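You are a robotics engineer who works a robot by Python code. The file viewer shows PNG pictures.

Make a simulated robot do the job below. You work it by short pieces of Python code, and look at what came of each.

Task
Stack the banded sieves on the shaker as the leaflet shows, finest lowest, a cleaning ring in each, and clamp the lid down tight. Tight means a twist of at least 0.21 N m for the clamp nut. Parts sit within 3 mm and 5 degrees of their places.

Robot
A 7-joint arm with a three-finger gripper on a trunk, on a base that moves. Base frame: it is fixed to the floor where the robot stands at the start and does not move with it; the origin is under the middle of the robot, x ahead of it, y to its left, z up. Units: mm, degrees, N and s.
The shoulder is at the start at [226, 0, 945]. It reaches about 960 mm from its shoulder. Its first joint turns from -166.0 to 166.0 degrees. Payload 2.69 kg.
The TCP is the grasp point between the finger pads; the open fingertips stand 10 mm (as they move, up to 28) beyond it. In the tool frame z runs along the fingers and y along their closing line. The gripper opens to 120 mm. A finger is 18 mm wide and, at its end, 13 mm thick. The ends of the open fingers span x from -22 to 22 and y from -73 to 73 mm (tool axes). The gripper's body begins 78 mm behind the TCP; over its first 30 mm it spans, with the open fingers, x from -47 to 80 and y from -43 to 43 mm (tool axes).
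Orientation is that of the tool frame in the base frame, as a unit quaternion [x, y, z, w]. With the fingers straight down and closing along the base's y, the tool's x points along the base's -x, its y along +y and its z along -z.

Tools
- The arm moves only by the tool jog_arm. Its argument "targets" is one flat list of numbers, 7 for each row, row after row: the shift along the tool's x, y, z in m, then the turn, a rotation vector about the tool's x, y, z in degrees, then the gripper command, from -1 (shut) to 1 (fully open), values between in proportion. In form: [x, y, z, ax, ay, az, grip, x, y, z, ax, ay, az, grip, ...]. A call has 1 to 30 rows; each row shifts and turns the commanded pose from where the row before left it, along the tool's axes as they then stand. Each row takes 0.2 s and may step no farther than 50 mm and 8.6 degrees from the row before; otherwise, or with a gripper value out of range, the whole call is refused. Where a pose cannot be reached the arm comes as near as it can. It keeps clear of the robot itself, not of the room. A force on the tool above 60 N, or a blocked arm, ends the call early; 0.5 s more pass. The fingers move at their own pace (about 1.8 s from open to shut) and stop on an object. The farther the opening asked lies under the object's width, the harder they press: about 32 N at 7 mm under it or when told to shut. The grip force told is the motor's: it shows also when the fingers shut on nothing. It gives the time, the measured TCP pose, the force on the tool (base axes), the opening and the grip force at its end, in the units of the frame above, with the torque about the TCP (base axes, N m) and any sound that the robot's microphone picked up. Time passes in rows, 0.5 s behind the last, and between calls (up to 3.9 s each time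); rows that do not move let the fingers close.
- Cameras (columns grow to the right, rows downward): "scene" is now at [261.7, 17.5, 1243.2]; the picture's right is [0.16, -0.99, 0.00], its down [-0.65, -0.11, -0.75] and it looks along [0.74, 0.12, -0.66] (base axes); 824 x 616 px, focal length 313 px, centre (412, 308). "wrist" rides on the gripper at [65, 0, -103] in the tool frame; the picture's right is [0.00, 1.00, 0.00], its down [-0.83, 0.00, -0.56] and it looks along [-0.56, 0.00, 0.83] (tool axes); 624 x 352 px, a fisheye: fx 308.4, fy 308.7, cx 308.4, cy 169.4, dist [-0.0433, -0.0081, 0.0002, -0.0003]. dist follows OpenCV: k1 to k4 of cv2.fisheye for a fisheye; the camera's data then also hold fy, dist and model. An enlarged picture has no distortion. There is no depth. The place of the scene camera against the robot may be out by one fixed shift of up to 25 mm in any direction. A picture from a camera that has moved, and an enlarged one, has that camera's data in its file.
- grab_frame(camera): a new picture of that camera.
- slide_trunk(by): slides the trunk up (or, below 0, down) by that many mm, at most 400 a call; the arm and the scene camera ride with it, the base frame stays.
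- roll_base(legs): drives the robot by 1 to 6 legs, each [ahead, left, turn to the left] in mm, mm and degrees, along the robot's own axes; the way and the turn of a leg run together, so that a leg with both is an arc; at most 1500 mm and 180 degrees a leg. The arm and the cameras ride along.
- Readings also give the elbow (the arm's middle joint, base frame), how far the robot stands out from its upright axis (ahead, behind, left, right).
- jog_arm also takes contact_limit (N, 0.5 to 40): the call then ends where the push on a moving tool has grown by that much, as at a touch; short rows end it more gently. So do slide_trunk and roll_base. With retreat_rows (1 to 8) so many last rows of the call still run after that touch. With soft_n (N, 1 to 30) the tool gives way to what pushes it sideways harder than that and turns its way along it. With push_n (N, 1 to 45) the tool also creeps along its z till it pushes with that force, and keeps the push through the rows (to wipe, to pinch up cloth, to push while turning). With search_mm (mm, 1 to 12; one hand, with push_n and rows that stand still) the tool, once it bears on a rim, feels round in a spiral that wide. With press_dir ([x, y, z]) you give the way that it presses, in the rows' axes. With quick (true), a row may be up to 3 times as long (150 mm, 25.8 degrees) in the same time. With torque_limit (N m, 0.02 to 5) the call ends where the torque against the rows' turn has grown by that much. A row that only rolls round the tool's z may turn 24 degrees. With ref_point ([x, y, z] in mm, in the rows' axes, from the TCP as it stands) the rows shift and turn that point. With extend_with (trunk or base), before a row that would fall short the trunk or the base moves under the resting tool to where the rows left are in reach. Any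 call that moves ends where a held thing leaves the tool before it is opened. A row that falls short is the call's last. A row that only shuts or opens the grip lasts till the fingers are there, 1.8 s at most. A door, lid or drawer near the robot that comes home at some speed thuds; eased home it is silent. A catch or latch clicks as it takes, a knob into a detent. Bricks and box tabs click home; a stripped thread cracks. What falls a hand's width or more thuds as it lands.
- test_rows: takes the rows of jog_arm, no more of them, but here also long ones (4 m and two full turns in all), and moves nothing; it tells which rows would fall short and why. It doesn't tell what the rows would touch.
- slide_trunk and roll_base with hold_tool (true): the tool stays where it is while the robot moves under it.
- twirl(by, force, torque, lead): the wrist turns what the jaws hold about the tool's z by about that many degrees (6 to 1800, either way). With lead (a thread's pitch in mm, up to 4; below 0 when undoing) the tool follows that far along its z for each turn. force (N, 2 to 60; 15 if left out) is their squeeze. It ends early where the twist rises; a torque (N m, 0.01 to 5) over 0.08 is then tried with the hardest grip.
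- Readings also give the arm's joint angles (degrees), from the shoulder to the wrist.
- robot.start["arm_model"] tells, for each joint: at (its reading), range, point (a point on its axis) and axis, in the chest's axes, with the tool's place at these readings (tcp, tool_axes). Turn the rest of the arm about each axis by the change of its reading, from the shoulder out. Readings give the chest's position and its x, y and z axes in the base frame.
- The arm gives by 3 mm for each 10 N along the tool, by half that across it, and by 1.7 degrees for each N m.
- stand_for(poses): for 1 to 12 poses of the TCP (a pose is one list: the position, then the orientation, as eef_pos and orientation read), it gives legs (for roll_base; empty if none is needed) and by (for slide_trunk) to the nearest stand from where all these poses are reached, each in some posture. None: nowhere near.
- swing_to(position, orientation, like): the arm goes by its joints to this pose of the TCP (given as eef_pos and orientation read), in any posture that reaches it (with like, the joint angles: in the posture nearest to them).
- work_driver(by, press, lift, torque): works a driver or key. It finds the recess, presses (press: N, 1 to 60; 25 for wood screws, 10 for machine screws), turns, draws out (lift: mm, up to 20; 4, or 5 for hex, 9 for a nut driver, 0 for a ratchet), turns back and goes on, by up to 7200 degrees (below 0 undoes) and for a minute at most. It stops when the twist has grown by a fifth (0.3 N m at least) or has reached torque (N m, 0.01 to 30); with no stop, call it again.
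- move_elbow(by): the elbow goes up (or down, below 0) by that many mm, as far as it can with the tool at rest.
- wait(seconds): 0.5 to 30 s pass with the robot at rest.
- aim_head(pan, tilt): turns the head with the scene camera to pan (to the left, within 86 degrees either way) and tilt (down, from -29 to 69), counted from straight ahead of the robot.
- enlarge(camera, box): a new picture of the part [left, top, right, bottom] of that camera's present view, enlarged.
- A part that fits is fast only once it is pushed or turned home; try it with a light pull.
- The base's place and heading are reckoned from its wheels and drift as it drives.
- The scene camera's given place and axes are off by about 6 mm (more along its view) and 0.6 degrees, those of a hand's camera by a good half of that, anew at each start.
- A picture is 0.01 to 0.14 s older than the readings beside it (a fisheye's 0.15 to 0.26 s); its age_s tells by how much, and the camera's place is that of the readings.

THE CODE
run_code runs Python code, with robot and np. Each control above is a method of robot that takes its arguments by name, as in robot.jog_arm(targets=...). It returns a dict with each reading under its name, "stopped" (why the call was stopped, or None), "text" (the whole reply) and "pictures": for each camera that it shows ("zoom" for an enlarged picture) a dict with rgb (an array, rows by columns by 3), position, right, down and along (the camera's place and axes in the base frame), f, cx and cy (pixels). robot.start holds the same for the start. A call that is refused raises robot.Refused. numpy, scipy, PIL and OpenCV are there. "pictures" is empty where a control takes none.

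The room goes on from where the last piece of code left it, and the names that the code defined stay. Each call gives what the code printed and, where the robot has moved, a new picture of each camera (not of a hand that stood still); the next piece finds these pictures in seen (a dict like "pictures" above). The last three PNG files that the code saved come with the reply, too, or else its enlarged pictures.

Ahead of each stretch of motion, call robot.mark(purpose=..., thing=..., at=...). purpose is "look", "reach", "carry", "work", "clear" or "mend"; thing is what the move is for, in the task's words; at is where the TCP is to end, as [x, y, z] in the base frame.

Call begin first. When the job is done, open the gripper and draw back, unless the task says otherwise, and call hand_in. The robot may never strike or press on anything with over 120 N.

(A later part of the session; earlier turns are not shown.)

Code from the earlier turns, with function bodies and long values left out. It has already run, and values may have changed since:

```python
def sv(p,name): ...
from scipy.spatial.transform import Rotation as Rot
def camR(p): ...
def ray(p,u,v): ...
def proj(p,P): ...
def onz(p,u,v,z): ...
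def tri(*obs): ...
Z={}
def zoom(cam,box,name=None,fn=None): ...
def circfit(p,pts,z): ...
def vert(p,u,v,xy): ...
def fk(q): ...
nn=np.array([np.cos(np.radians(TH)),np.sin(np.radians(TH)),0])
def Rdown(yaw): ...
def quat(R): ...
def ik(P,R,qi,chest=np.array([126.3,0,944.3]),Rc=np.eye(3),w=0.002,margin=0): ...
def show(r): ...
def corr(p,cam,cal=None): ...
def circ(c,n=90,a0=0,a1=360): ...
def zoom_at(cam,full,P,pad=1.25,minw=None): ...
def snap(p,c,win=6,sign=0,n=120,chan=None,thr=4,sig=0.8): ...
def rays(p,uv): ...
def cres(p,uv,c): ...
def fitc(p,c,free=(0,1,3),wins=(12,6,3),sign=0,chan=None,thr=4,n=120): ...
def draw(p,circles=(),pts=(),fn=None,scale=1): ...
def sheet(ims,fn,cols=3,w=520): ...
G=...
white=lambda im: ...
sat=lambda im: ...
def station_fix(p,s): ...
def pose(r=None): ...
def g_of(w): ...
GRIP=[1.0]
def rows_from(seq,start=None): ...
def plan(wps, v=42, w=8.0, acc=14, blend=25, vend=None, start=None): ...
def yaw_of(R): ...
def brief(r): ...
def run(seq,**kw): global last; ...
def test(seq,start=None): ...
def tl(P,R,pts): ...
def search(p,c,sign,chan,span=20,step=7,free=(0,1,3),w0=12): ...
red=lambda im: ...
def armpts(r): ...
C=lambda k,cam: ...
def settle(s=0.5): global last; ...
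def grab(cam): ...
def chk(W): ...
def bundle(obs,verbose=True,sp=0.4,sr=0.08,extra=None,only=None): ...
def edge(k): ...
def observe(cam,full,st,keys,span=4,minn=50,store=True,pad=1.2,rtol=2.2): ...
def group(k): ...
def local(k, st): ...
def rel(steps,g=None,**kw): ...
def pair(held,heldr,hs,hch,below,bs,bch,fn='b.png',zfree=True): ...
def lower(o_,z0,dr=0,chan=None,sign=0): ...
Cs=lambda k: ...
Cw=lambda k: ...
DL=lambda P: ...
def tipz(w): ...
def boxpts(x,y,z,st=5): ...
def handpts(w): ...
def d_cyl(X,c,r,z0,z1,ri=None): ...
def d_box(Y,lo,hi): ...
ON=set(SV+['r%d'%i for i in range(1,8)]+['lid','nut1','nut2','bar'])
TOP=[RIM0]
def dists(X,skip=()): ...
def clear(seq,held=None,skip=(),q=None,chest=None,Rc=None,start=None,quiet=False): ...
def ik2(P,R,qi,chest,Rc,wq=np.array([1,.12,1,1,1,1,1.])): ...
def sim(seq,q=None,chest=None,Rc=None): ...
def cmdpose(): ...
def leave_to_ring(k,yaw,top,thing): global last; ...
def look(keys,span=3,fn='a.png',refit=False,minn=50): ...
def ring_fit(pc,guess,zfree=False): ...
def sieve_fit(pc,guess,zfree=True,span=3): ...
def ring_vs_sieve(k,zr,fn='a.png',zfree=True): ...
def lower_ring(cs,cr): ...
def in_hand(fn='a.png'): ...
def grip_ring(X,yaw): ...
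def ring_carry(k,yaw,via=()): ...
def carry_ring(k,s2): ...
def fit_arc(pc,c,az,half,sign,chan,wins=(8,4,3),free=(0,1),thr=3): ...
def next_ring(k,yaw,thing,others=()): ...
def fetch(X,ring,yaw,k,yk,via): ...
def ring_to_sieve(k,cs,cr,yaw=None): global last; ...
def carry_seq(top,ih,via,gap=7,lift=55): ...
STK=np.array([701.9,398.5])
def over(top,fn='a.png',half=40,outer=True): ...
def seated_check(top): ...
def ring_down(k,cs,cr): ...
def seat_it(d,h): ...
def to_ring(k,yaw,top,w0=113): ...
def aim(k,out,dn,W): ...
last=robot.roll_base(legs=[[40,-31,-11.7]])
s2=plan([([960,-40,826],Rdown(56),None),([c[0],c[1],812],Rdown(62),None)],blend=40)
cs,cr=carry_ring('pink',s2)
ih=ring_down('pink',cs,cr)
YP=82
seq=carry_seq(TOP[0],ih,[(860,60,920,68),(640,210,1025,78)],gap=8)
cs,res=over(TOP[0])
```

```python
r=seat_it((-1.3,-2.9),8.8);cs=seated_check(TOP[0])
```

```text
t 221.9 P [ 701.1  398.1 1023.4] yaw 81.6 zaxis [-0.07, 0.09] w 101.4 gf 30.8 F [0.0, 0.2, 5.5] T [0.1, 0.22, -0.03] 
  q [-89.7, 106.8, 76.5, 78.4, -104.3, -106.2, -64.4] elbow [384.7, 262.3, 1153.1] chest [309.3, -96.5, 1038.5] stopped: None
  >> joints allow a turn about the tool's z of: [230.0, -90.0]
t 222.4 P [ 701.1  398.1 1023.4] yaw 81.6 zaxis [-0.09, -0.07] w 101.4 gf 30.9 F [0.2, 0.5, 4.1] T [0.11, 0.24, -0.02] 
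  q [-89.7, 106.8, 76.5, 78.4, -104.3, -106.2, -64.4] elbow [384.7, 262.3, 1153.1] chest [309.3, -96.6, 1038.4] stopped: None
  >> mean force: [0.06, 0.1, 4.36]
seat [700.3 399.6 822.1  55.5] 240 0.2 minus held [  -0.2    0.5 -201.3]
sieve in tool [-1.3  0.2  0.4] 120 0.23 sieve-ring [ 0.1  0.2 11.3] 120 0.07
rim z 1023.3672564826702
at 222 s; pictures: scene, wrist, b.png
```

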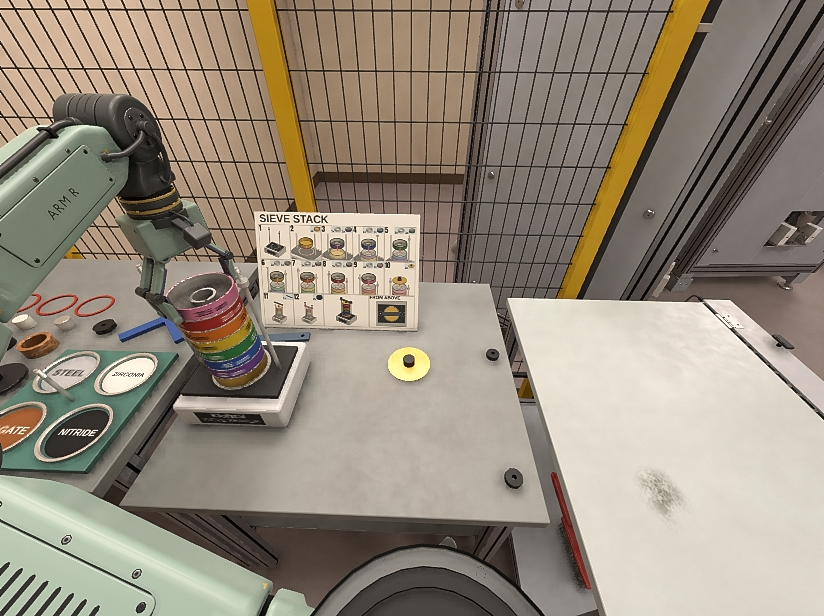

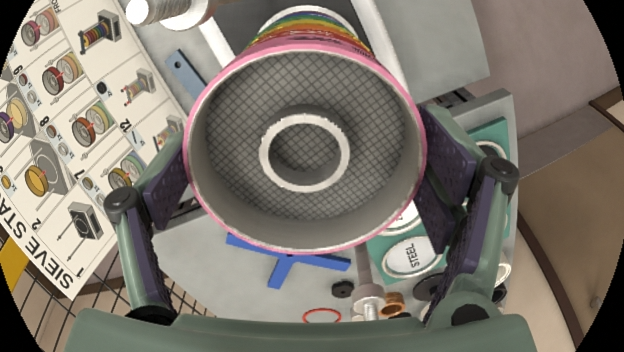

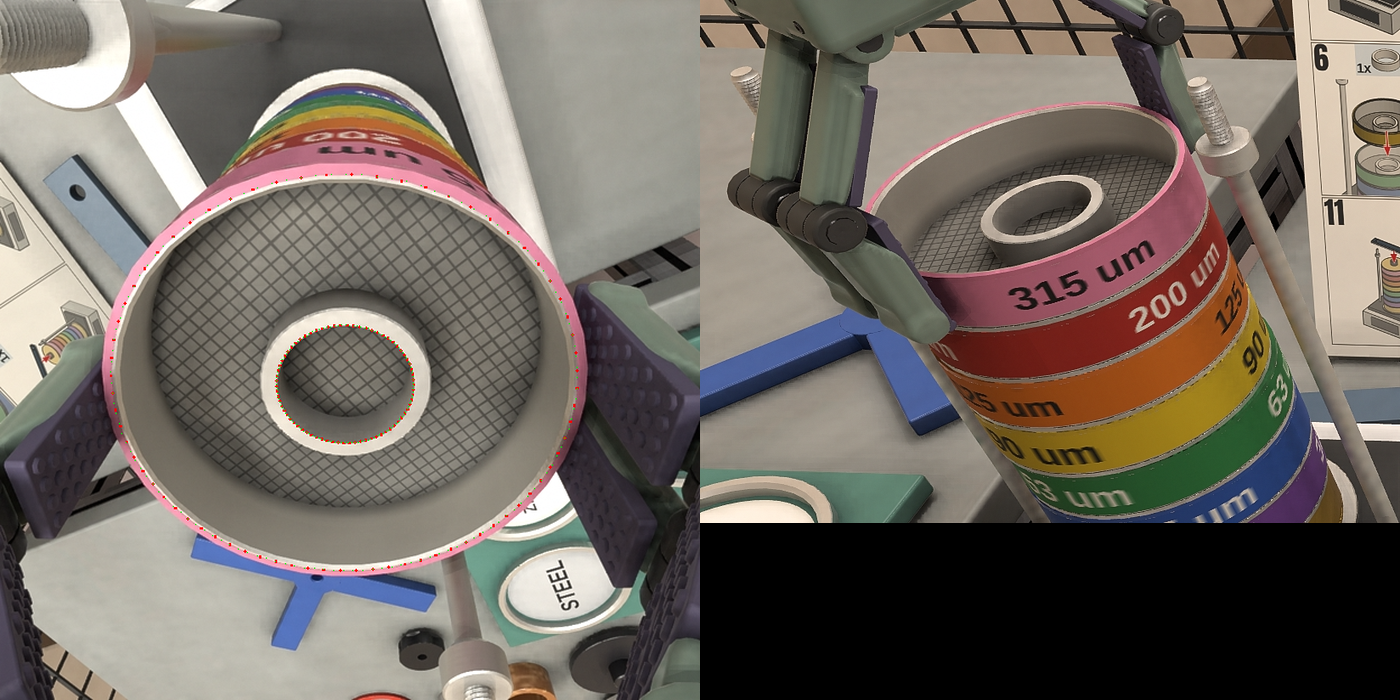

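```python
TOP[0]=1023.2;STK=np.array([700.8,399.3])
S=grab('scene');Z['slid']=zoom_at('scene',S,circ([881,98,744,52]));Z['snut1']=zoom_at('scene',S,circ([700,-165,754,16]));Z['snut2']=zoom_at('scene',S,circ([975,-89,754,16]))
ims=[]
for k,cam in(('s1lid','scene'),('slid','scene'),('wlid_a','wrist'),('wlid_b','wrist')):
    pc=corr(Z[k],cam)
    cc,uv,e=search(pc,[881,98,744,50.5],-1,sat,span=6,step=3,w0=8);print(k,'disc',cc,len(uv),e)
    ims.append(draw(pc,[cc,[cc[0],cc[1],761,12]],uv))
ims+=[draw(Z['snut1']),draw(Z['snut2'])]
sheet(ims,'a.png',3,560)
```

```text
s1lid disc [882.7  97.9 744.   51.3] 119 0.5066406719795193
slid disc [882.8  95.5 744.   51.3] 117 0.4660817325708953
wlid_a disc [882.8  98.3 744.   51.2] 65 0.28612651588100213
wlid_b disc [882.7  95.9 744.   51.1] 118 0.49372606043416273
at 222 s; pictures: a.png
```

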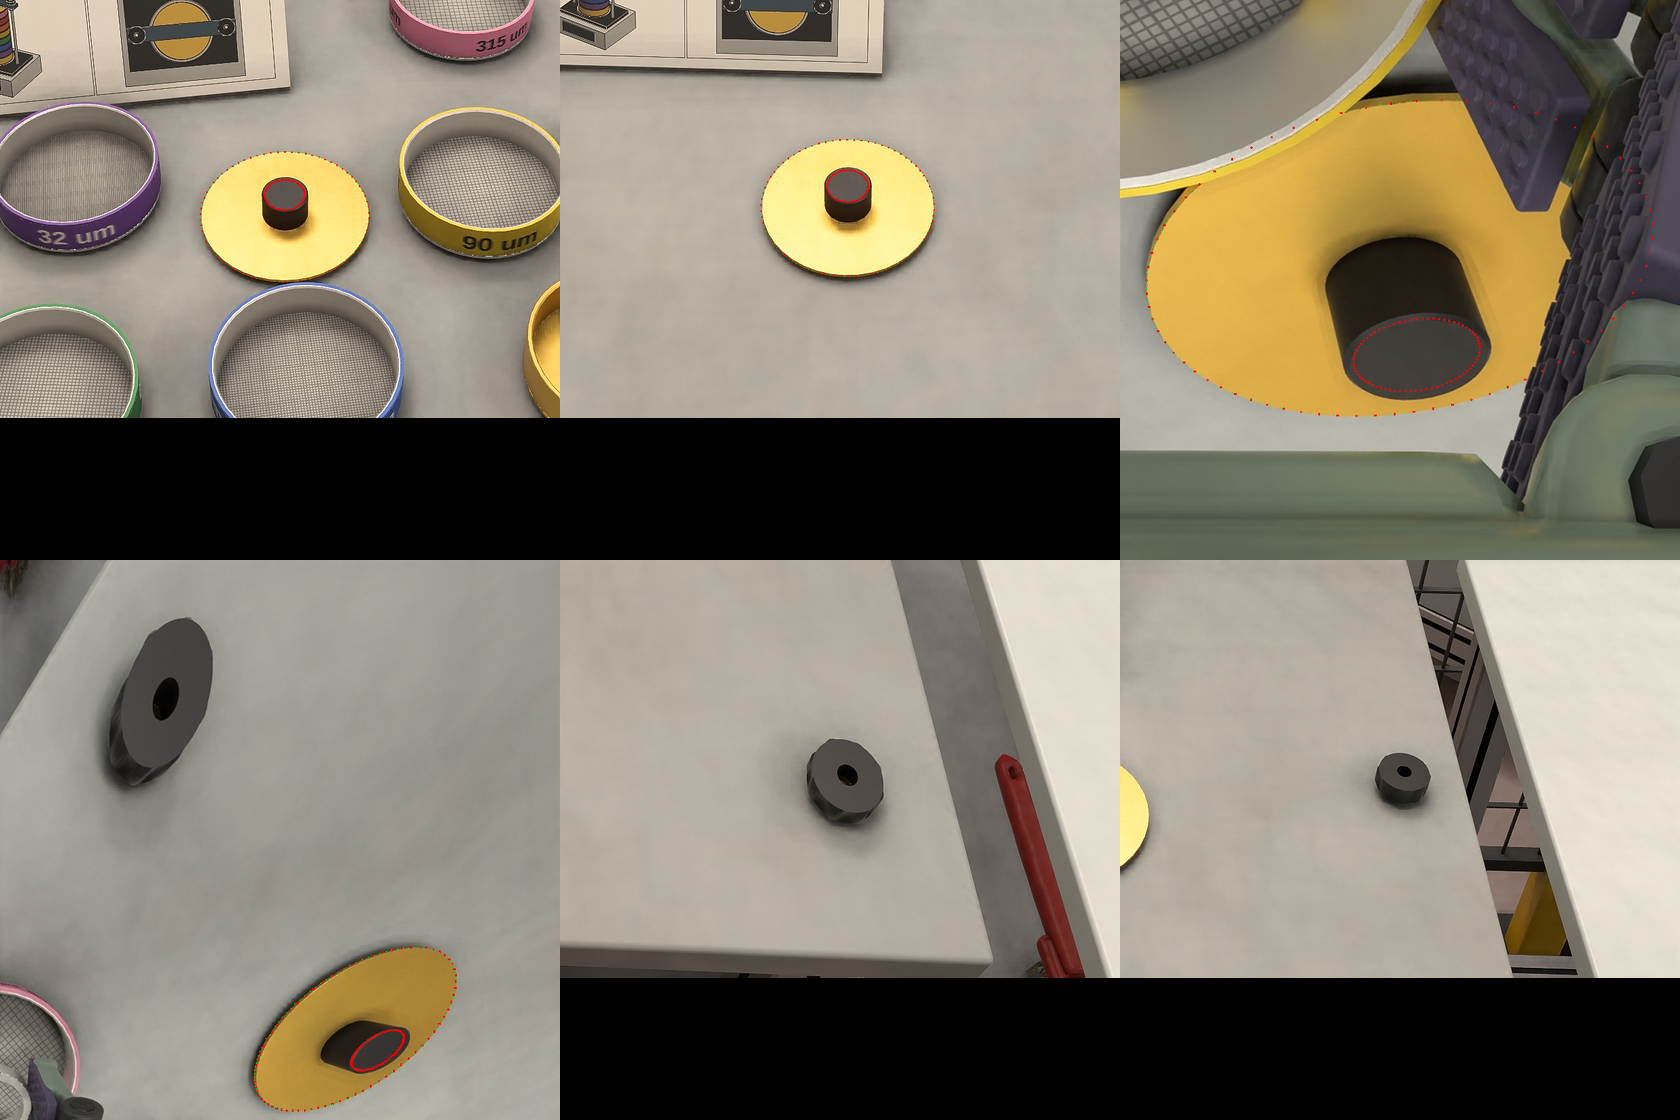

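```python
G['lid']=[882.7,95.8,744,51.2]
P,R=cmdpose();zc=TOP[0]+38;out=np.r_[STK,0]-92*nn;g0=GRIP[0];GRIP[0]=g_of(113)
seq=plan([([P[0],P[1],zc],Rdown(82),g_of(113),20),([out[0],out[1],zc+2],Rdown(82),g_of(80),36),([665,215,1010],Rdown(78),g_of(50),42),([872,98,850],Rdown(70),g_of(45),42),([882.7,95.8,812],Rdown(70),g_of(45),30)],blend=22,start=(P,R));GRIP[0]=g0
qq=np.array(last['joint angles']);clear(seq,start=(P,R));qq[1]=90;clear(seq,start=(P,R),q=qq);test(seq,(P,R))
```

```text
19 rows; hand [('stack', (4.5, 0)), ('lid', (25.9, 18)), ('rodR', (28.3, 6)), ('rodL', (43.5, 0)), ('leaflet', (88.5, 18))] 
   arm [('rodR', (94, 18)), ('stack', (124, 18)), ('rodL', (161, 0))] ikerr 0.2 end q [ -59.8  106.4  102.3  102.4 -103.9  -74.9  -99. ] elbow [ 560.   235.1 1132.8]
19 rows; hand [('stack', (4.5, 0)), ('lid', (25.9, 18)), ('rodR', (28.3, 6)), ('rodL', (43.5, 0)), ('leaflet', (88.5, 18))] 
   arm [('rodR', (89, 18)), ('stack', (115, 18)), ('rodL', (152, 0))] ikerr 0.1 end q [ -60.4  103.4   99.7  102.4 -101.2  -77.9  -99.6] elbow [ 558.3  240.5 1115.9]
19 rows: every row is in reach
at 222 s; pictures: scene, wrist
```

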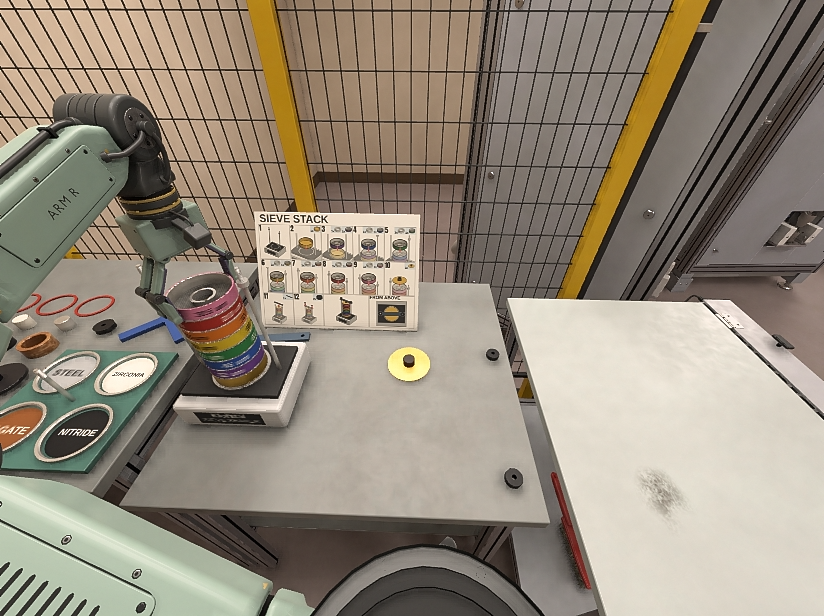

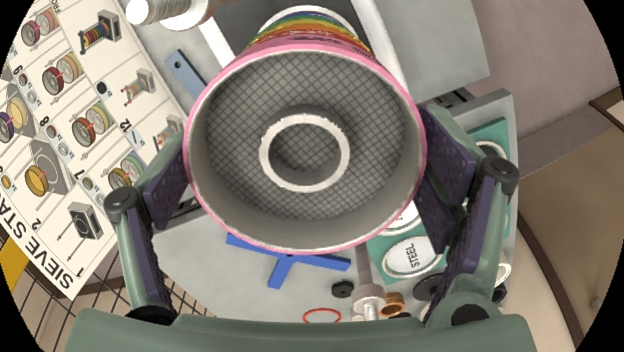

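```python
robot.mark(purpose='clear',thing='pink sieve',at=[*out[:2],zc])
robot.jog_arm(targets=rows_from([(P,R,g_of(113))],start=(P,R)))
robot.mark(purpose='reach',thing='lid',at=[882.7,95.8,775.5])
last=robot.jog_arm(targets=rows_from(seq,start=(P,R)));GRIP[0]=seq[-1][2];brief(last);brief(settle())
W=grab('wrist');P,R=pose();dn=W['position']-(P+R@np.array([65.3,0,-102.7]))
p=zoom_at('wrist',W,circ(G['lid']),pad=1.1);pc=corr(p,'wrist')
cc,uv,e=search(pc,G['lid'],-1,sat,span=3,step=3,w0=8,free=(0,1,2));print('disc',cc,len(uv),e,'dn',dn)
draw(pc,[cc,[cc[0],cc[1],cc[2]+18,13.5],[cc[0],cc[1],cc[2],13.5]],uv,'a.png',scale=2);lidc=cc
```

```text
t 229.6 P [885.7  94.  812.7] yaw 70.4 zaxis [0.26, -0.37] w 45.2 gf 0.1 F [-0.3, 0.5, -0.6] T [-0.01, -0.03, 0.01] 
  q [-61.1, 97.7, 94.8, 101.9, -96.8, -83.5, -100.5] elbow [552.4, 246.6, 1083.5] chest [309.4, -96.4, 1038.4] stopped: None
  >> joints allow a turn about the tool's z of: [270.0, -80.0]
t 230.1 P [885.6  94.  812.8] yaw 70.4 zaxis [0.26, -0.37] w 45.2 gf 0.2 F [-0.2, -0.6, -0.2] T [0.0, -0.01, -0.03] 
  q [-61.1, 97.7, 94.8, 102.0, -96.8, -83.5, -100.5] elbow [552.4, 246.6, 1083.5] chest [309.4, -96.4, 1038.4] stopped: None
  >> mean force: [-0.08, 0.29, 0.12]
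disc [883.9  97.6 743.6  51.2] 91 0.30572886360376333 dn [0.1 1.9 0.5]
at 230 s; pictures: scene, wrist, a.png
```

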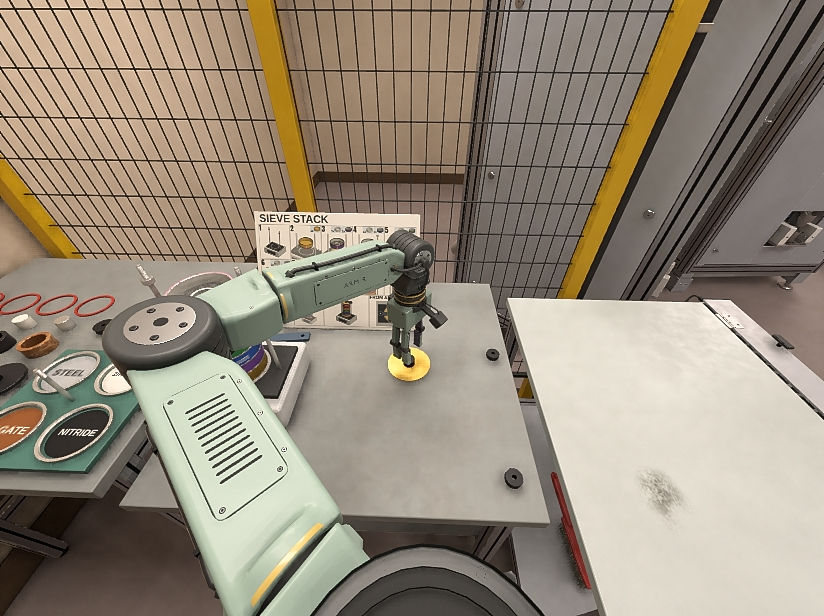

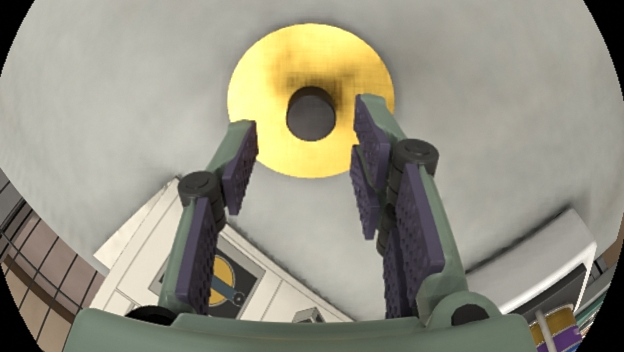

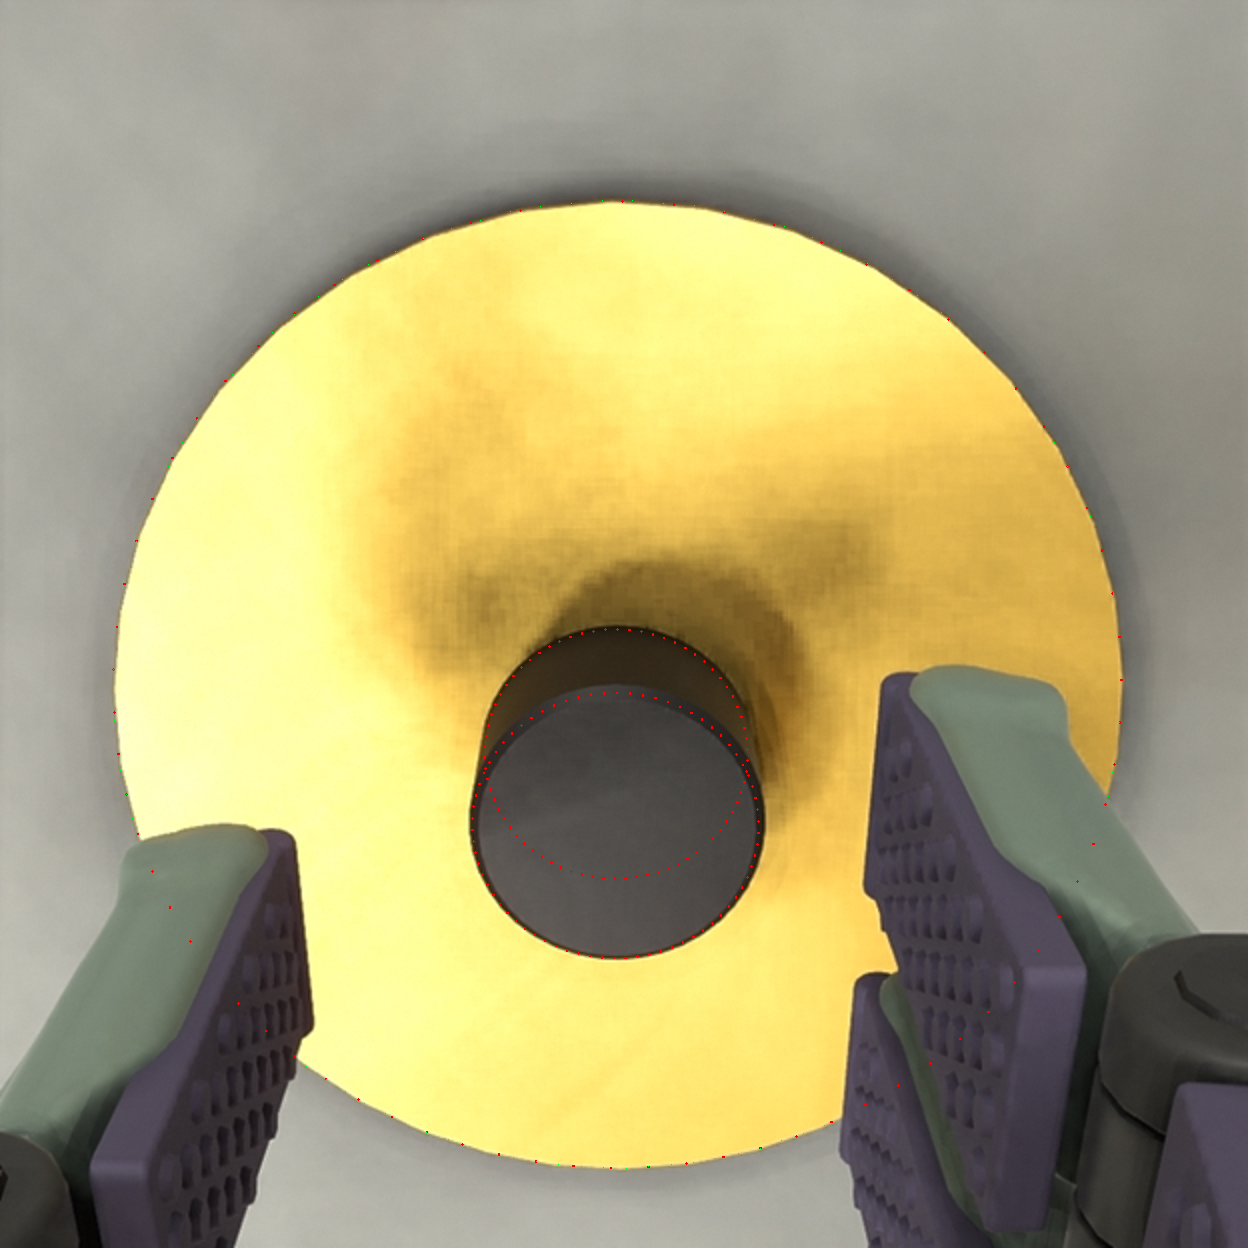

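```python
T=np.array([*(lidc[:2]-dn[:2]),774.5])
seq=plan([(T,Rdown(70),None,18)]);seq+=[seq[-1],(T,Rdown(70),g_of(20))]
r=run(seq);brief(settle());ON.discard('lid')
def lid_in_hand(fn='a.png'):
    P,R=pose();p=zoom('wrist',[170,0,445,275]);pc=corr(p,'wrist');Pm=p['position']-R@np.array([65.3,0,-102.7])
    cc,uv,e=search(pc,[*(Pm+[0,0,-31]),51.2],-1,sat,span=3,step=3,w0=10,free=(0,1,2));print('lid in tool',(cc[:3]-Pm)@R,len(uv),round(e,2))
    draw(pc,[cc],uv,fn);return (cc[:3]-Pm)@R,cc
il,_=lid_in_hand()
def lid_seq():
    P,R=pose();T=np.r_[STK,0]-Rdown(YP)@np.array([il[0],il[1],0]);zh=TOP[0]+5.6+il[2]+9
    F=T-105*nn;M=T-25*nn
    return plan([([P[0],P[1],P[2]+60],R,None,30),([650,205,zh],Rdown(78),None),([F[0],F[1],zh+5],Rdown(YP),None),([M[0],M[1],zh+4],None,None,30),([T[0],T[1],zh],None,None,18)],blend=32,acc=12)
seq=lid_seq();clear(seq,held=(28,51.5,(il[2],il[2]+5.5)));test(seq)
```

```text
t 232.3 P [882.2  96.3 774.8] yaw 70.0 zaxis [0.12, 0.23] w 27.2 gf 31.1 F [0.3, -1.0, 0.2] T [0.02, 0.0, 0.03] 
  q [-60.9, 94.5, 97.9, 102.2, -92.7, -81.4, -100.7] elbow [559.7, 249.2, 1059.3] chest [309.4, -96.4, 1038.3] stopped: None
  >> mean force: [-0.17, 0.1, 0.39]
  >> joints allow a turn about the tool's z of: [270.0, -70.0]
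t 232.8 P [882.2  96.3 774.8] yaw 70.0 zaxis [0.12, 0.23] w 27.2 gf 31.4 F [-0.6, -0.4, 0.3] T [-0.02, 0.0, -0.01] 
  q [-60.9, 94.5, 97.9, 102.2, -92.6, -81.4, -100.7] elbow [559.7, 249.2, 1059.3] chest [309.4, -96.4, 1038.4] stopped: None
  >> mean force: [-0.32, 0.15, -0.04]
lid in tool [-0.3  0.3 30.5] 86 0.23
21 rows; hand [('stack', (9.1, 20)), ('rodR', (15.8, 20)), ('rodL', (16.7, 20)), ('leaflet', (60.1, 0)), ('shaker', (139.5, 6))] 
   arm [('rodR', (75, 0)), ('stack', (92, 0)), ('rodL', (182, 20))] ikerr 0.1 end q [ -86.2  105.6   68.4   73.2  -99.8 -114.7  -64.1] elbow [ 403.1  265.8 1147.8]
21 rows: every row is in reach
at 233 s; pictures: scene, wrist, a.png
```

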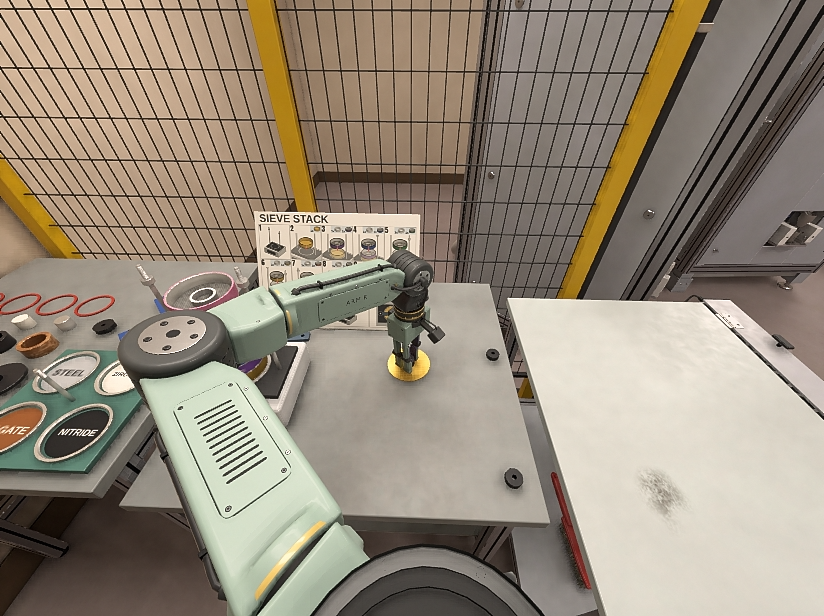

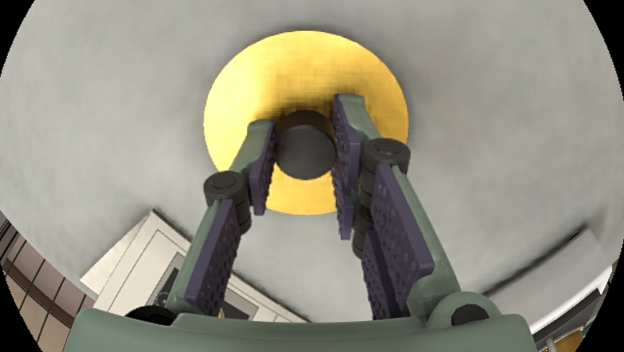

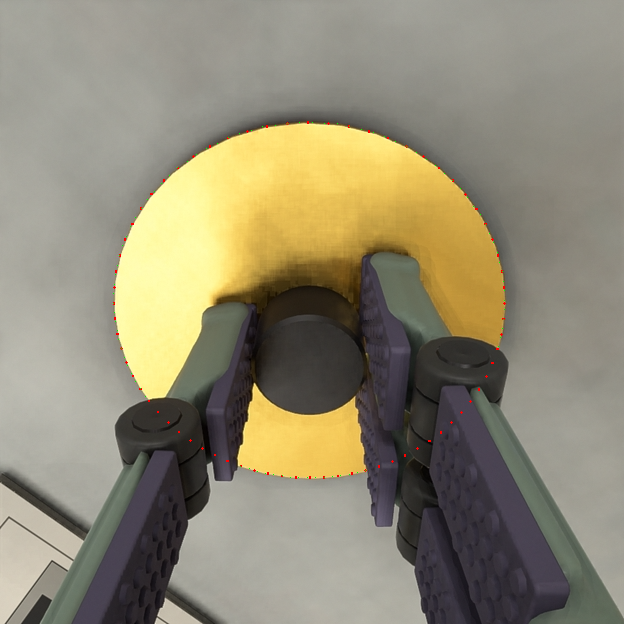

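```python
robot.mark(purpose='carry',thing='lid',at=[*STK,TOP[0]+2+il[2]])
r=run(seq);brief(settle())
def lid_over(fn='a.png'):
    il,cl=lid_in_hand('b.png');P,R=pose();az=yaw_of(R)+180
    p2=zoom('wrist',[205,0,410,110]);pc=corr(p2,'wrist');res={}
    res['seat']=fit_arc(pc,[*STK,822.1,55.55],az,60,-1,white,wins=(14,6,3));c=res['seat'][0]
    res['rimout']=fit_arc(pc,[c[0]+.2,c[1]-.3,TOP[0],51.7],az,40,-1,lambda im:im.mean(2),wins=(6,4,3),thr=1.5)
    res['rim']=fit_arc(pc,[c[0]+.2,c[1]-.3,TOP[0],49.33],az,35,-1,white,wins=(6,4,3),thr=5)
    res['lidarc']=fit_arc(pc,cl,az,50,-1,lambda im:im[...,1]-im[...,2],wins=(6,4,3))
    for k,(c,uv,e) in res.items(): print(k,c,len(uv),round(e,2),'minus lid',c[:3]-cl[:3])
    im=draw(pc,[v[0] for v in res.values()],np.concatenate([v[1] for v in res.values()]),None,scale=2);im.crop((0,250,1248,850)).save(fn)
lid_over()
```

```text
t 237.4 P [ 702.2  400.4 1066.6] yaw 81.8 zaxis [-0.33, -0.14] w 27.2 gf 30.8 F [-0.4, 0.3, -1.7] T [0.02, 0.02, -0.01] 
  q [-87.4, 111.3, 76.4, 72.0, -107.1, -109.0, -61.9] elbow [395.6, 251.8, 1176.4] chest [309.6, -96.4, 1038.3] stopped: None
  >> joints allow a turn about the tool's z of: [230.0, -20.0]
t 237.9 P [ 702.   400.3 1066.8] yaw 81.8 zaxis [-0.17, -0.15] w 27.2 gf 31.0 F [0.0, 0.1, 0.0] T [-0.02, -0.01, 0.0] 
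  q [-87.5, 111.3, 76.3, 72.1, -107.1, -109.0, -62.0] elbow [400.8, 252.9, 1177.4] chest [309.5, -96.4, 1038.3] stopped: None
  >> mean force: [-0.06, 0.2, -0.8]
lid in tool [-0.5  0.2 30.6] 86 0.33
seat [701.3 399.1 822.1  55.5] 240 0.2 minus lid [  -1.2   -1.8 -214. ]
rimout [ 700.9  399.  1023.2   51.7] 123 0.75 minus lid [ -1.5  -1.9 -12.9]
rim [ 701.1  398.5 1023.2   49.3] 140 0.3 minus lid [ -1.4  -2.3 -12.9]
lidarc [ 702.5  400.9 1036.1   51.2] 200 0.34 minus lid [-0.   0.1  0. ]
at 238 s; pictures: scene, wrist, b.png, a.png
```

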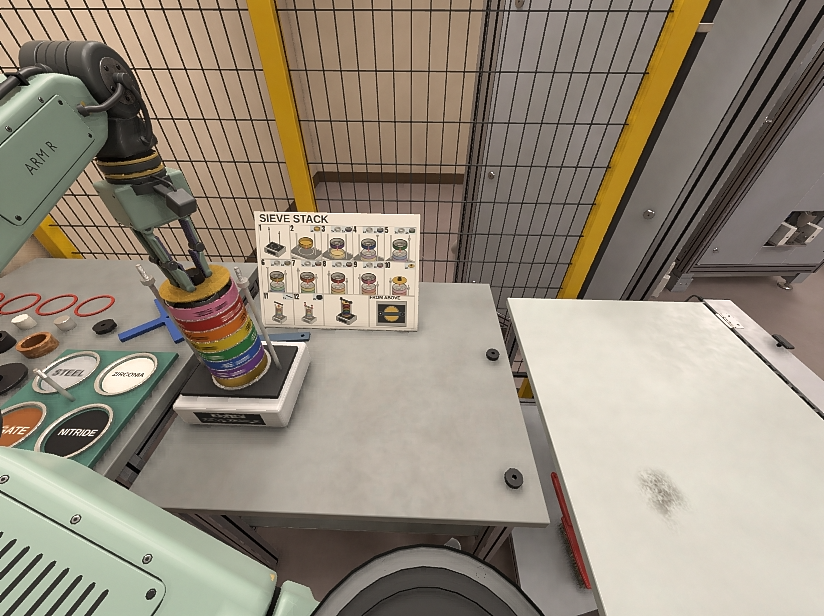

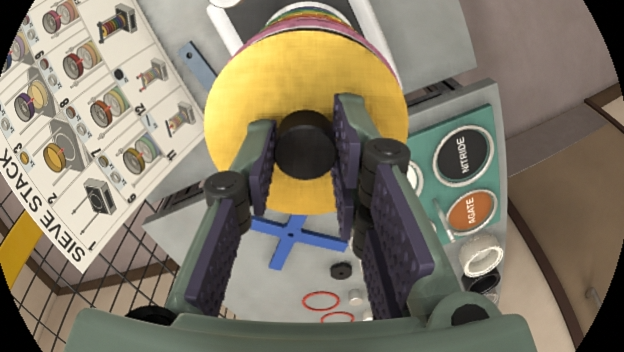

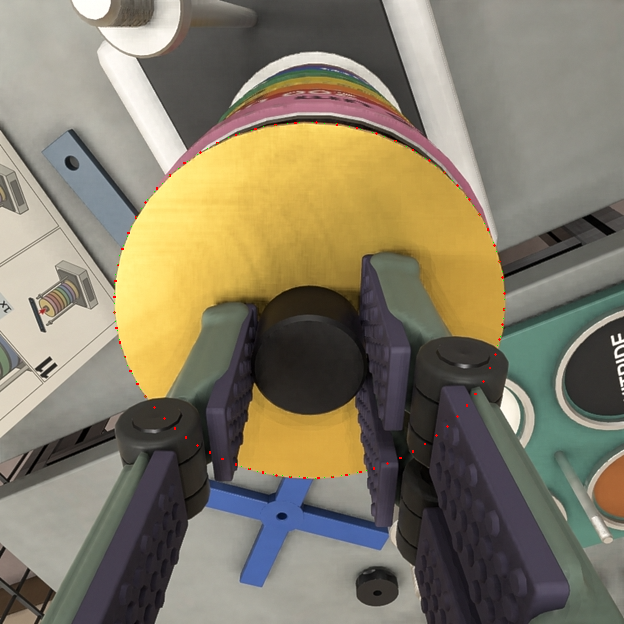

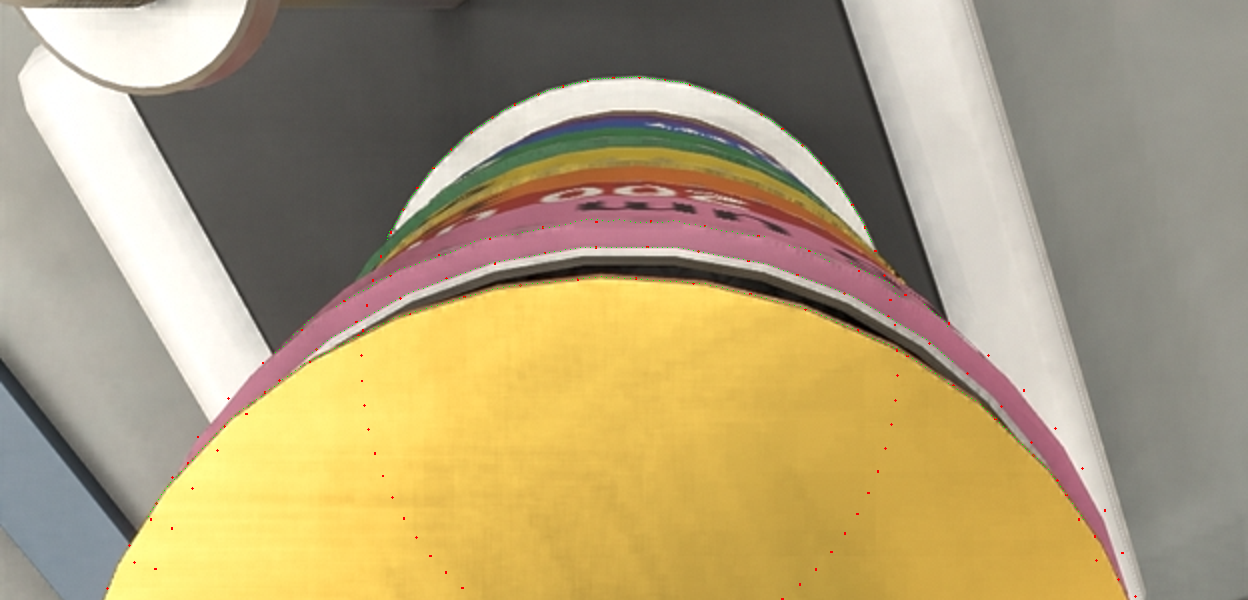

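```python
r=seat_it((-1.2,-1.7),11.0);brief(settle());lid_over()
S=grab('scene');sv(zoom_at('scene',S,np.r_[circ([*STK,1045,80]),circ([*STK,990,55])]),'c.png')
```

```text
t 239.4 P [ 702.5  398.3 1054.6] yaw 81.8 zaxis [-0.25, -0.06] w 27.2 gf 31.0 F [0.1, -0.9, -0.1] T [0.01, -0.03, -0.01] 
  q [-88.3, 110.1, 76.4, 74.3, -106.6, -108.0, -62.9] elbow [394.5, 256.3, 1171.2] chest [309.4, -96.4, 1038.3] stopped: None
  >> joints allow a turn about the tool's z of: [230.0, -30.0]
t 239.9 P [ 702.4  398.3 1054.6] yaw 81.8 zaxis [-0.25, -0.06] w 27.2 gf 30.8 F [0.2, -0.7, 0.0] T [0.05, -0.04, 0.01] 
  q [-88.3, 110.1, 76.3, 74.3, -106.6, -108.0, -62.9] elbow [394.5, 256.3, 1171.2] chest [309.4, -96.4, 1038.3] stopped: None
  >> mean force: [-0.12, 0.35, -0.36]
lid in tool [-0.4  0.  30.6] 85 0.36
seat [700.5 399.2 822.1  55.5] 240 0.22 minus lid [  -0.5   -0.2 -200.8]
rimout [ 700.1  399.  1023.2   51.7] 125 0.89 minus lid [-0.9 -0.4  0.3]
rim [ 700.7  398.9 1023.2   49.3] 7 99 minus lid [-0.3 -0.5  0.3]
lidarc [ 700.9  399.4 1022.9   51.2] 200 0.35 minus lid [-0.1  0.   0. ]
at 240 s; pictures: scene, wrist, b.png, a.png, c.png
```

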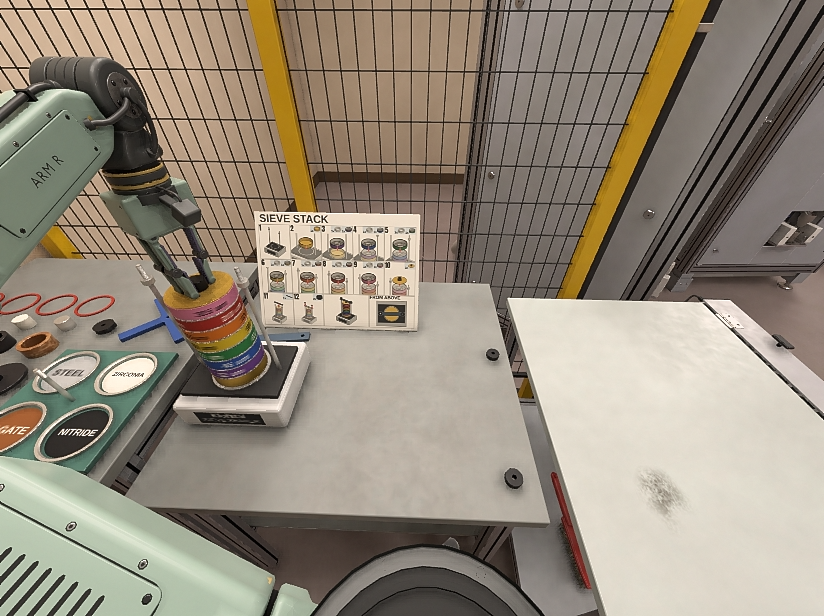

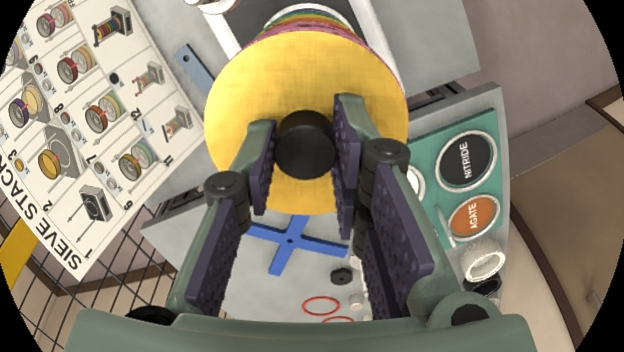

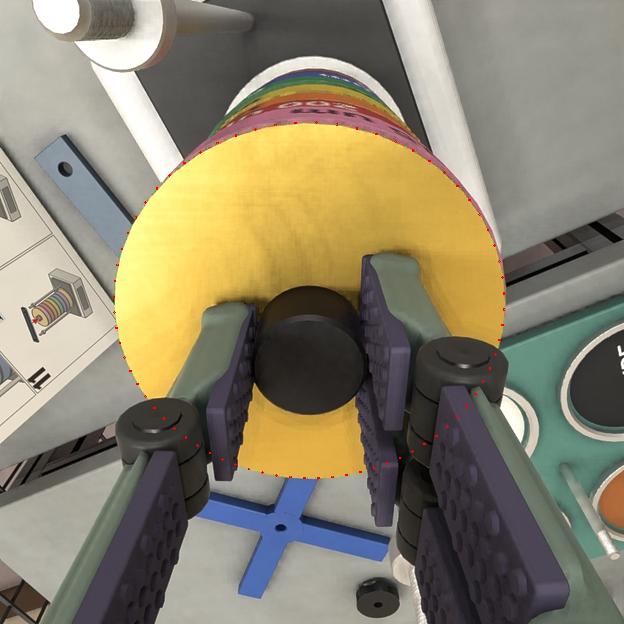

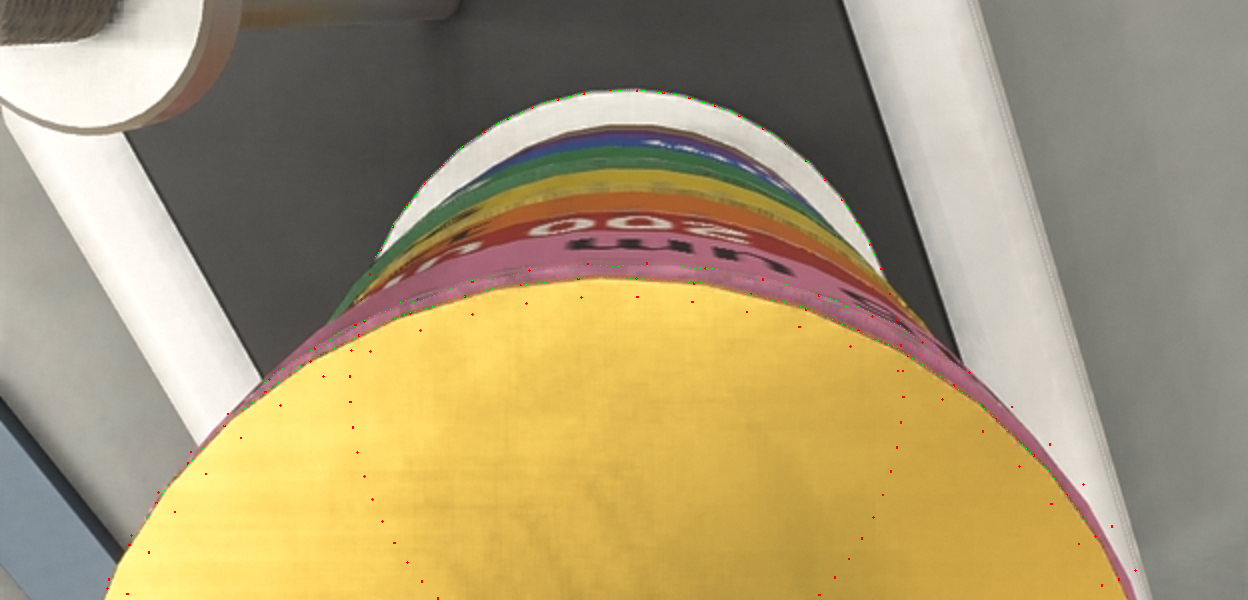

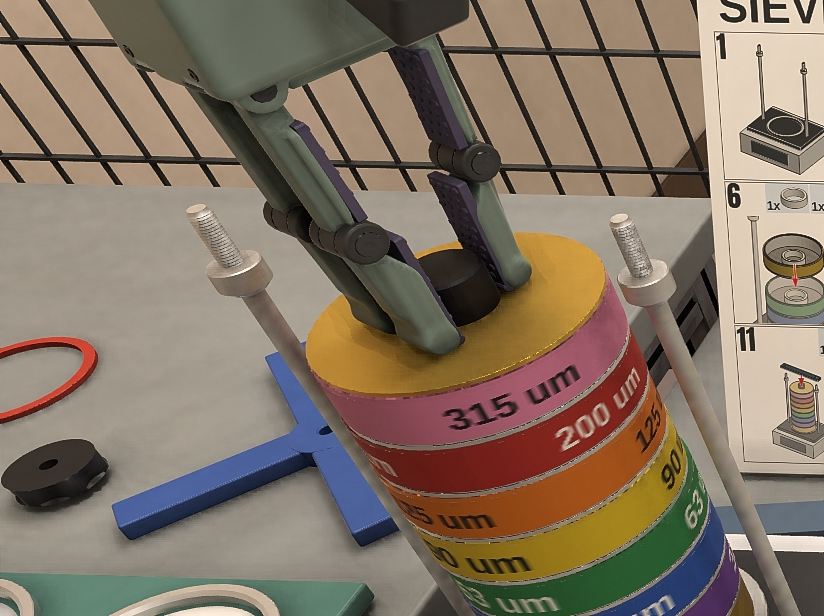

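```python
robot.mark(purpose='work',thing='lid',at=[701.5,398.5,1054])
r=rel([(-0.2,0,-1.4),(0,0,-1.2)]);brief(settle());lid_over()
S=grab('scene');Z['stop']=zoom_at('scene',S,np.r_[circ([*STK,1045,80]),circ([*STK,990,55])]);sv(Z['stop'],'c.png')
import os;os.remove('a.png');os.remove('b.png')
Z['wrodR_b']=zoom('wrist',[150,0,280,70]);Z['wbar_b']=zoom('wrist',[140,20,250,130])
```

```text
t 240.3 P [ 702.4  398.2 1054.3] yaw 82.0 zaxis [-0.08, 0.09] w 27.2 gf 30.9 F [-0.3, 0.8, 5.0] T [0.01, -0.06, 0.0] 
  q [-88.4, 110.0, 76.3, 74.5, -106.5, -107.9, -63.0] elbow [393.4, 257.7, 1170.7] chest [309.2, -96.5, 1038.4] stopped: None
  >> joints allow a turn about the tool's z of: [230.0, -30.0]
t 240.8 P [ 702.4  398.2 1054.3] yaw 82.0 zaxis [-0.08, 0.09] w 27.2 gf 31.0 F [-0.1, -1.3, 3.3] T [0.07, -0.04, -0.01] 
  q [-88.4, 110.0, 76.3, 74.5, -106.5, -107.9, -63.0] elbow [393.4, 257.7, 1170.7] chest [309.3, -96.5, 1038.4] stopped: None
  >> mean force: [0.5, 0.22, 3.97]
lid in tool [-0.3 -0.  30.6] 86 0.34
seat [700.5 399.1 822.1  55.5] 240 0.22 minus lid [  -0.5   -0.2 -200.7]
rimout [ 700.2  398.9 1023.2   51.7] 120 0.8 minus lid [-0.8 -0.4  0.4]
rim [ 700.7  398.8 1023.2   49.3] 6 99 minus lid [-0.3 -0.5  0.4]
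lidarc [ 700.9  399.3 1022.8   51.2] 200 0.4 minus lid [-0.1  0.   0. ]
at 241 s; pictures: scene, wrist, c.png
```

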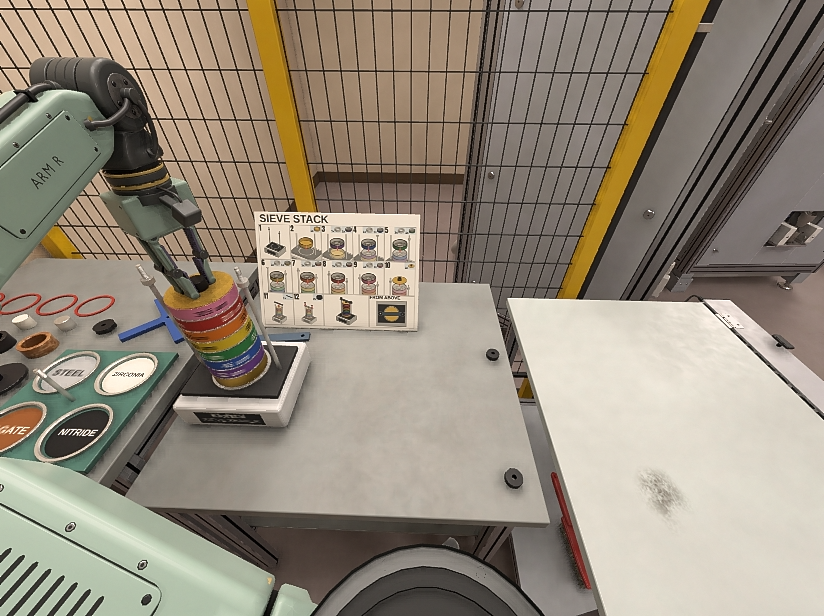

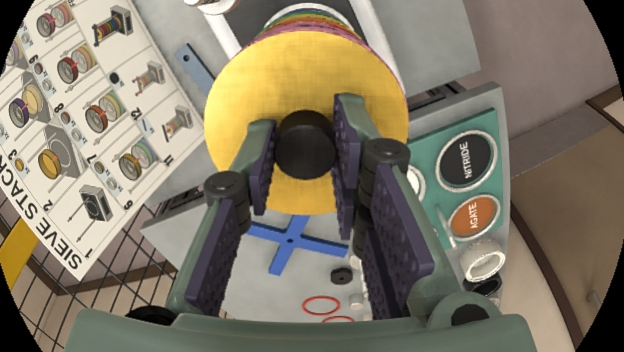

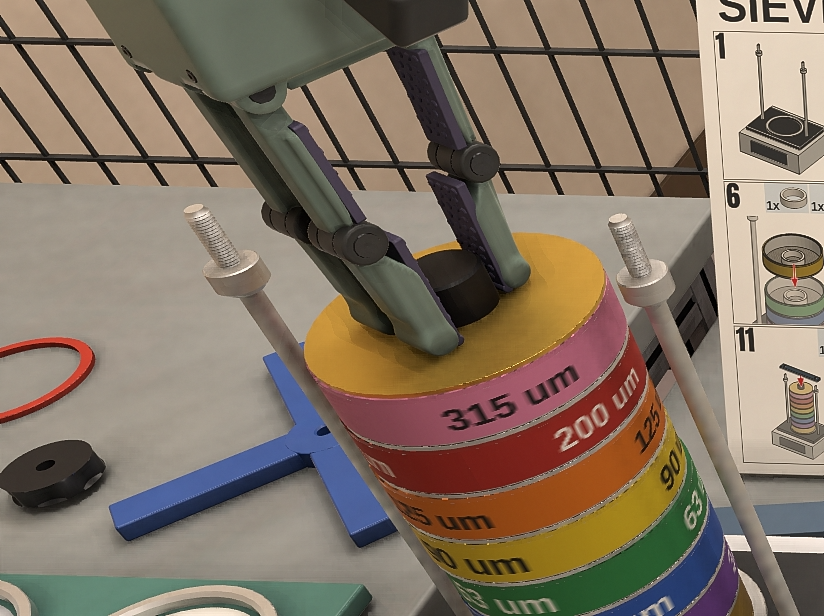

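```python
Sc=corr(seen['scene'],'scene');Wc=corr(seen['wrist'],'wrist')
for q in[(100,493),(5,490)]: P_=onz(Sc,*q,738);print('left table',P_,DL(P_))
for q in[(512,205),(560,145),(605,98)]: P_=onz(Wc,*q,0);print('wall base',P_,DL(P_))
print('left table far corner',DL(onz(Wc,500,85,738)))
sv(zoom('wrist',[380,0,624,244]),'a.png')
TOP[0]=1042.
BARH=np.array([[873.4,388.8],[808.6,529.4]]);BC=BARH.mean(0)
def Rz(a): return Rot.from_euler('z',a,degrees=True).as_matrix()
for S_ in[(312,411),(305,440),(320,385)]:
    ch=np.array([*S_,1038.])-Rz(17)@[100,0,0]
    st=(np.array([*STK,1108.]),Rdown(20));GRIPs=GRIP[0];GRIP[0]=g_of(44)
    sq=plan([([BC[0]-30,BC[1],1106],Rdown(-55),None),([BC[0],BC[1],1040],Rdown(-65.3),None),([BC[0],BC[1],769],Rdown(-65.3),None)],start=st,blend=25);GRIP[0]=GRIPs
    q_,e_=ik(st[0],st[1],[-50,112,70,110,-110,-112,0],ch,Rz(17));print(S_,q_,e_)
    q_=clear(sq,skip=['bar'],q=q_,chest=ch,Rc=Rz(17),start=st)
    q_[1]=90;clear(sq[-6:],skip=['bar'],q=q_,chest=ch,Rc=Rz(17),start=sq[-7][:2])
```

```text
left table [440.5 506.6 738. ] [570.6 353.7 738. ]
left table [389.3 667.1 738. ] [569.1 522.2 738. ]
wall base [-381.5 1515.     0. ] [  83.6 1560.     0. ]
wall base [-669.8 1123.6    0. ] [-307.6 1271.4    0. ]
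wall base [-1099.1   817.8     0. ] [-808.1 1106.3    0. ]
left table far corner [523.1 346.4 738. ]
(312, 411) [ -47.4  124.    65.1  104.9 -130.  -101.1  -72.3] 0.07130563177310874
21 rows; hand [('leaflet', (5.3, 20)), ('shaker', (24.2, 20)), ('rodL', (33.5, 3)), ('stack', (36.7, 7)), ('rodR', (40.1, 0))] 
   arm [('rodL', (16, 20)), ('stack', (22, 20)), ('rodR', (118, 19))] ikerr 0.1 end q [ -23.1  121.4  130.1   96.5 -124.9  -52.8   32.7] elbow [ 573.6  595.8 1206.1]
6 rows; hand [('leaflet', (5.3, 5)), ('shaker', (24.2, 5)), ('stack', (50.9, 1)), ('rodL', (98.5, 1)), ('rodR', (115.2, 1))] 
   arm [('rodL', (29, 4)), ('stack', (36, 5)), ('leaflet', (124, 5))] ikerr 0.1 end q [-36.2  91.8  96.4  96.5 -91.  -83.4  22.1] elbow [ 555.8  678.1 1045.2]
(305, 440) [ -42.   124.    66.2  103.4 -129.3 -101.3  -75.8] 0.0011040424102672915
21 rows; hand [('leaflet', (5.3, 20)), ('shaker', (24.2, 20)), ('rodL', (33.5, 3)), ('stack', (36.7, 7)), ('rodR', (40.1, 0))] 
   arm [('rodL', (21, 20)), ('stack', (25, 20)), ('rodR', (120, 20))] ikerr 0.1 end q [ -19.1  121.3  130.9   95.3 -125.8  -52.8   30.5] elbow [ 578.9  606.7 1205.4]
6 rows; hand [('leaflet', (5.3, 5)), ('shaker', (24.2, 5)), ('stack', (50.9, 1)), ('rodL', (98.5, 1)), ('rodR', (115.2, 1))] 
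   arm [('rodL', (35, 4)), ('stack', (39, 5)), ('leaflet', (124, 5))] ikerr 0.1 end q [-32.4  91.8  96.5  95.3 -91.2 -83.3  19.6] elbow [ 565.8  690.5 1045.5]
(320, 385) [ -52.4  124.    64.1  106.3 -130.6 -101.   -69. ] 0.0021277279629548507
21 rows; hand [('leaflet', (5.3, 20)), ('shaker', (24.2, 20)), ('rodL', (33.5, 3)), ('stack', (36.7, 7)), ('rodR', (40.1, 0))] 
   arm [('rodL', (12, 20)), ('stack', (19, 20)), ('rodR', (116, 20))] ikerr 0.1 end q [ -26.7  121.5  129.4   97.6 -124.   -52.7   34.7] elbow [ 569.2  585.7 1206.7]
6 rows; hand [('leaflet', (5.3, 5)), ('shaker', (24.2, 5)), ('stack', (50.9, 1)), ('rodL', (98.5, 1)), ('rodR', (115.2, 1))] 
   arm [('rodL', (23, 4)), ('stack', (32, 3)), ('rodR', (124, 3))] ikerr 0.1 end q [-39.7  91.7  96.4  97.6 -90.9 -83.5  24.5] elbow [ 547.2  666.4 1044.9]
at 241 s; pictures: a.png
```

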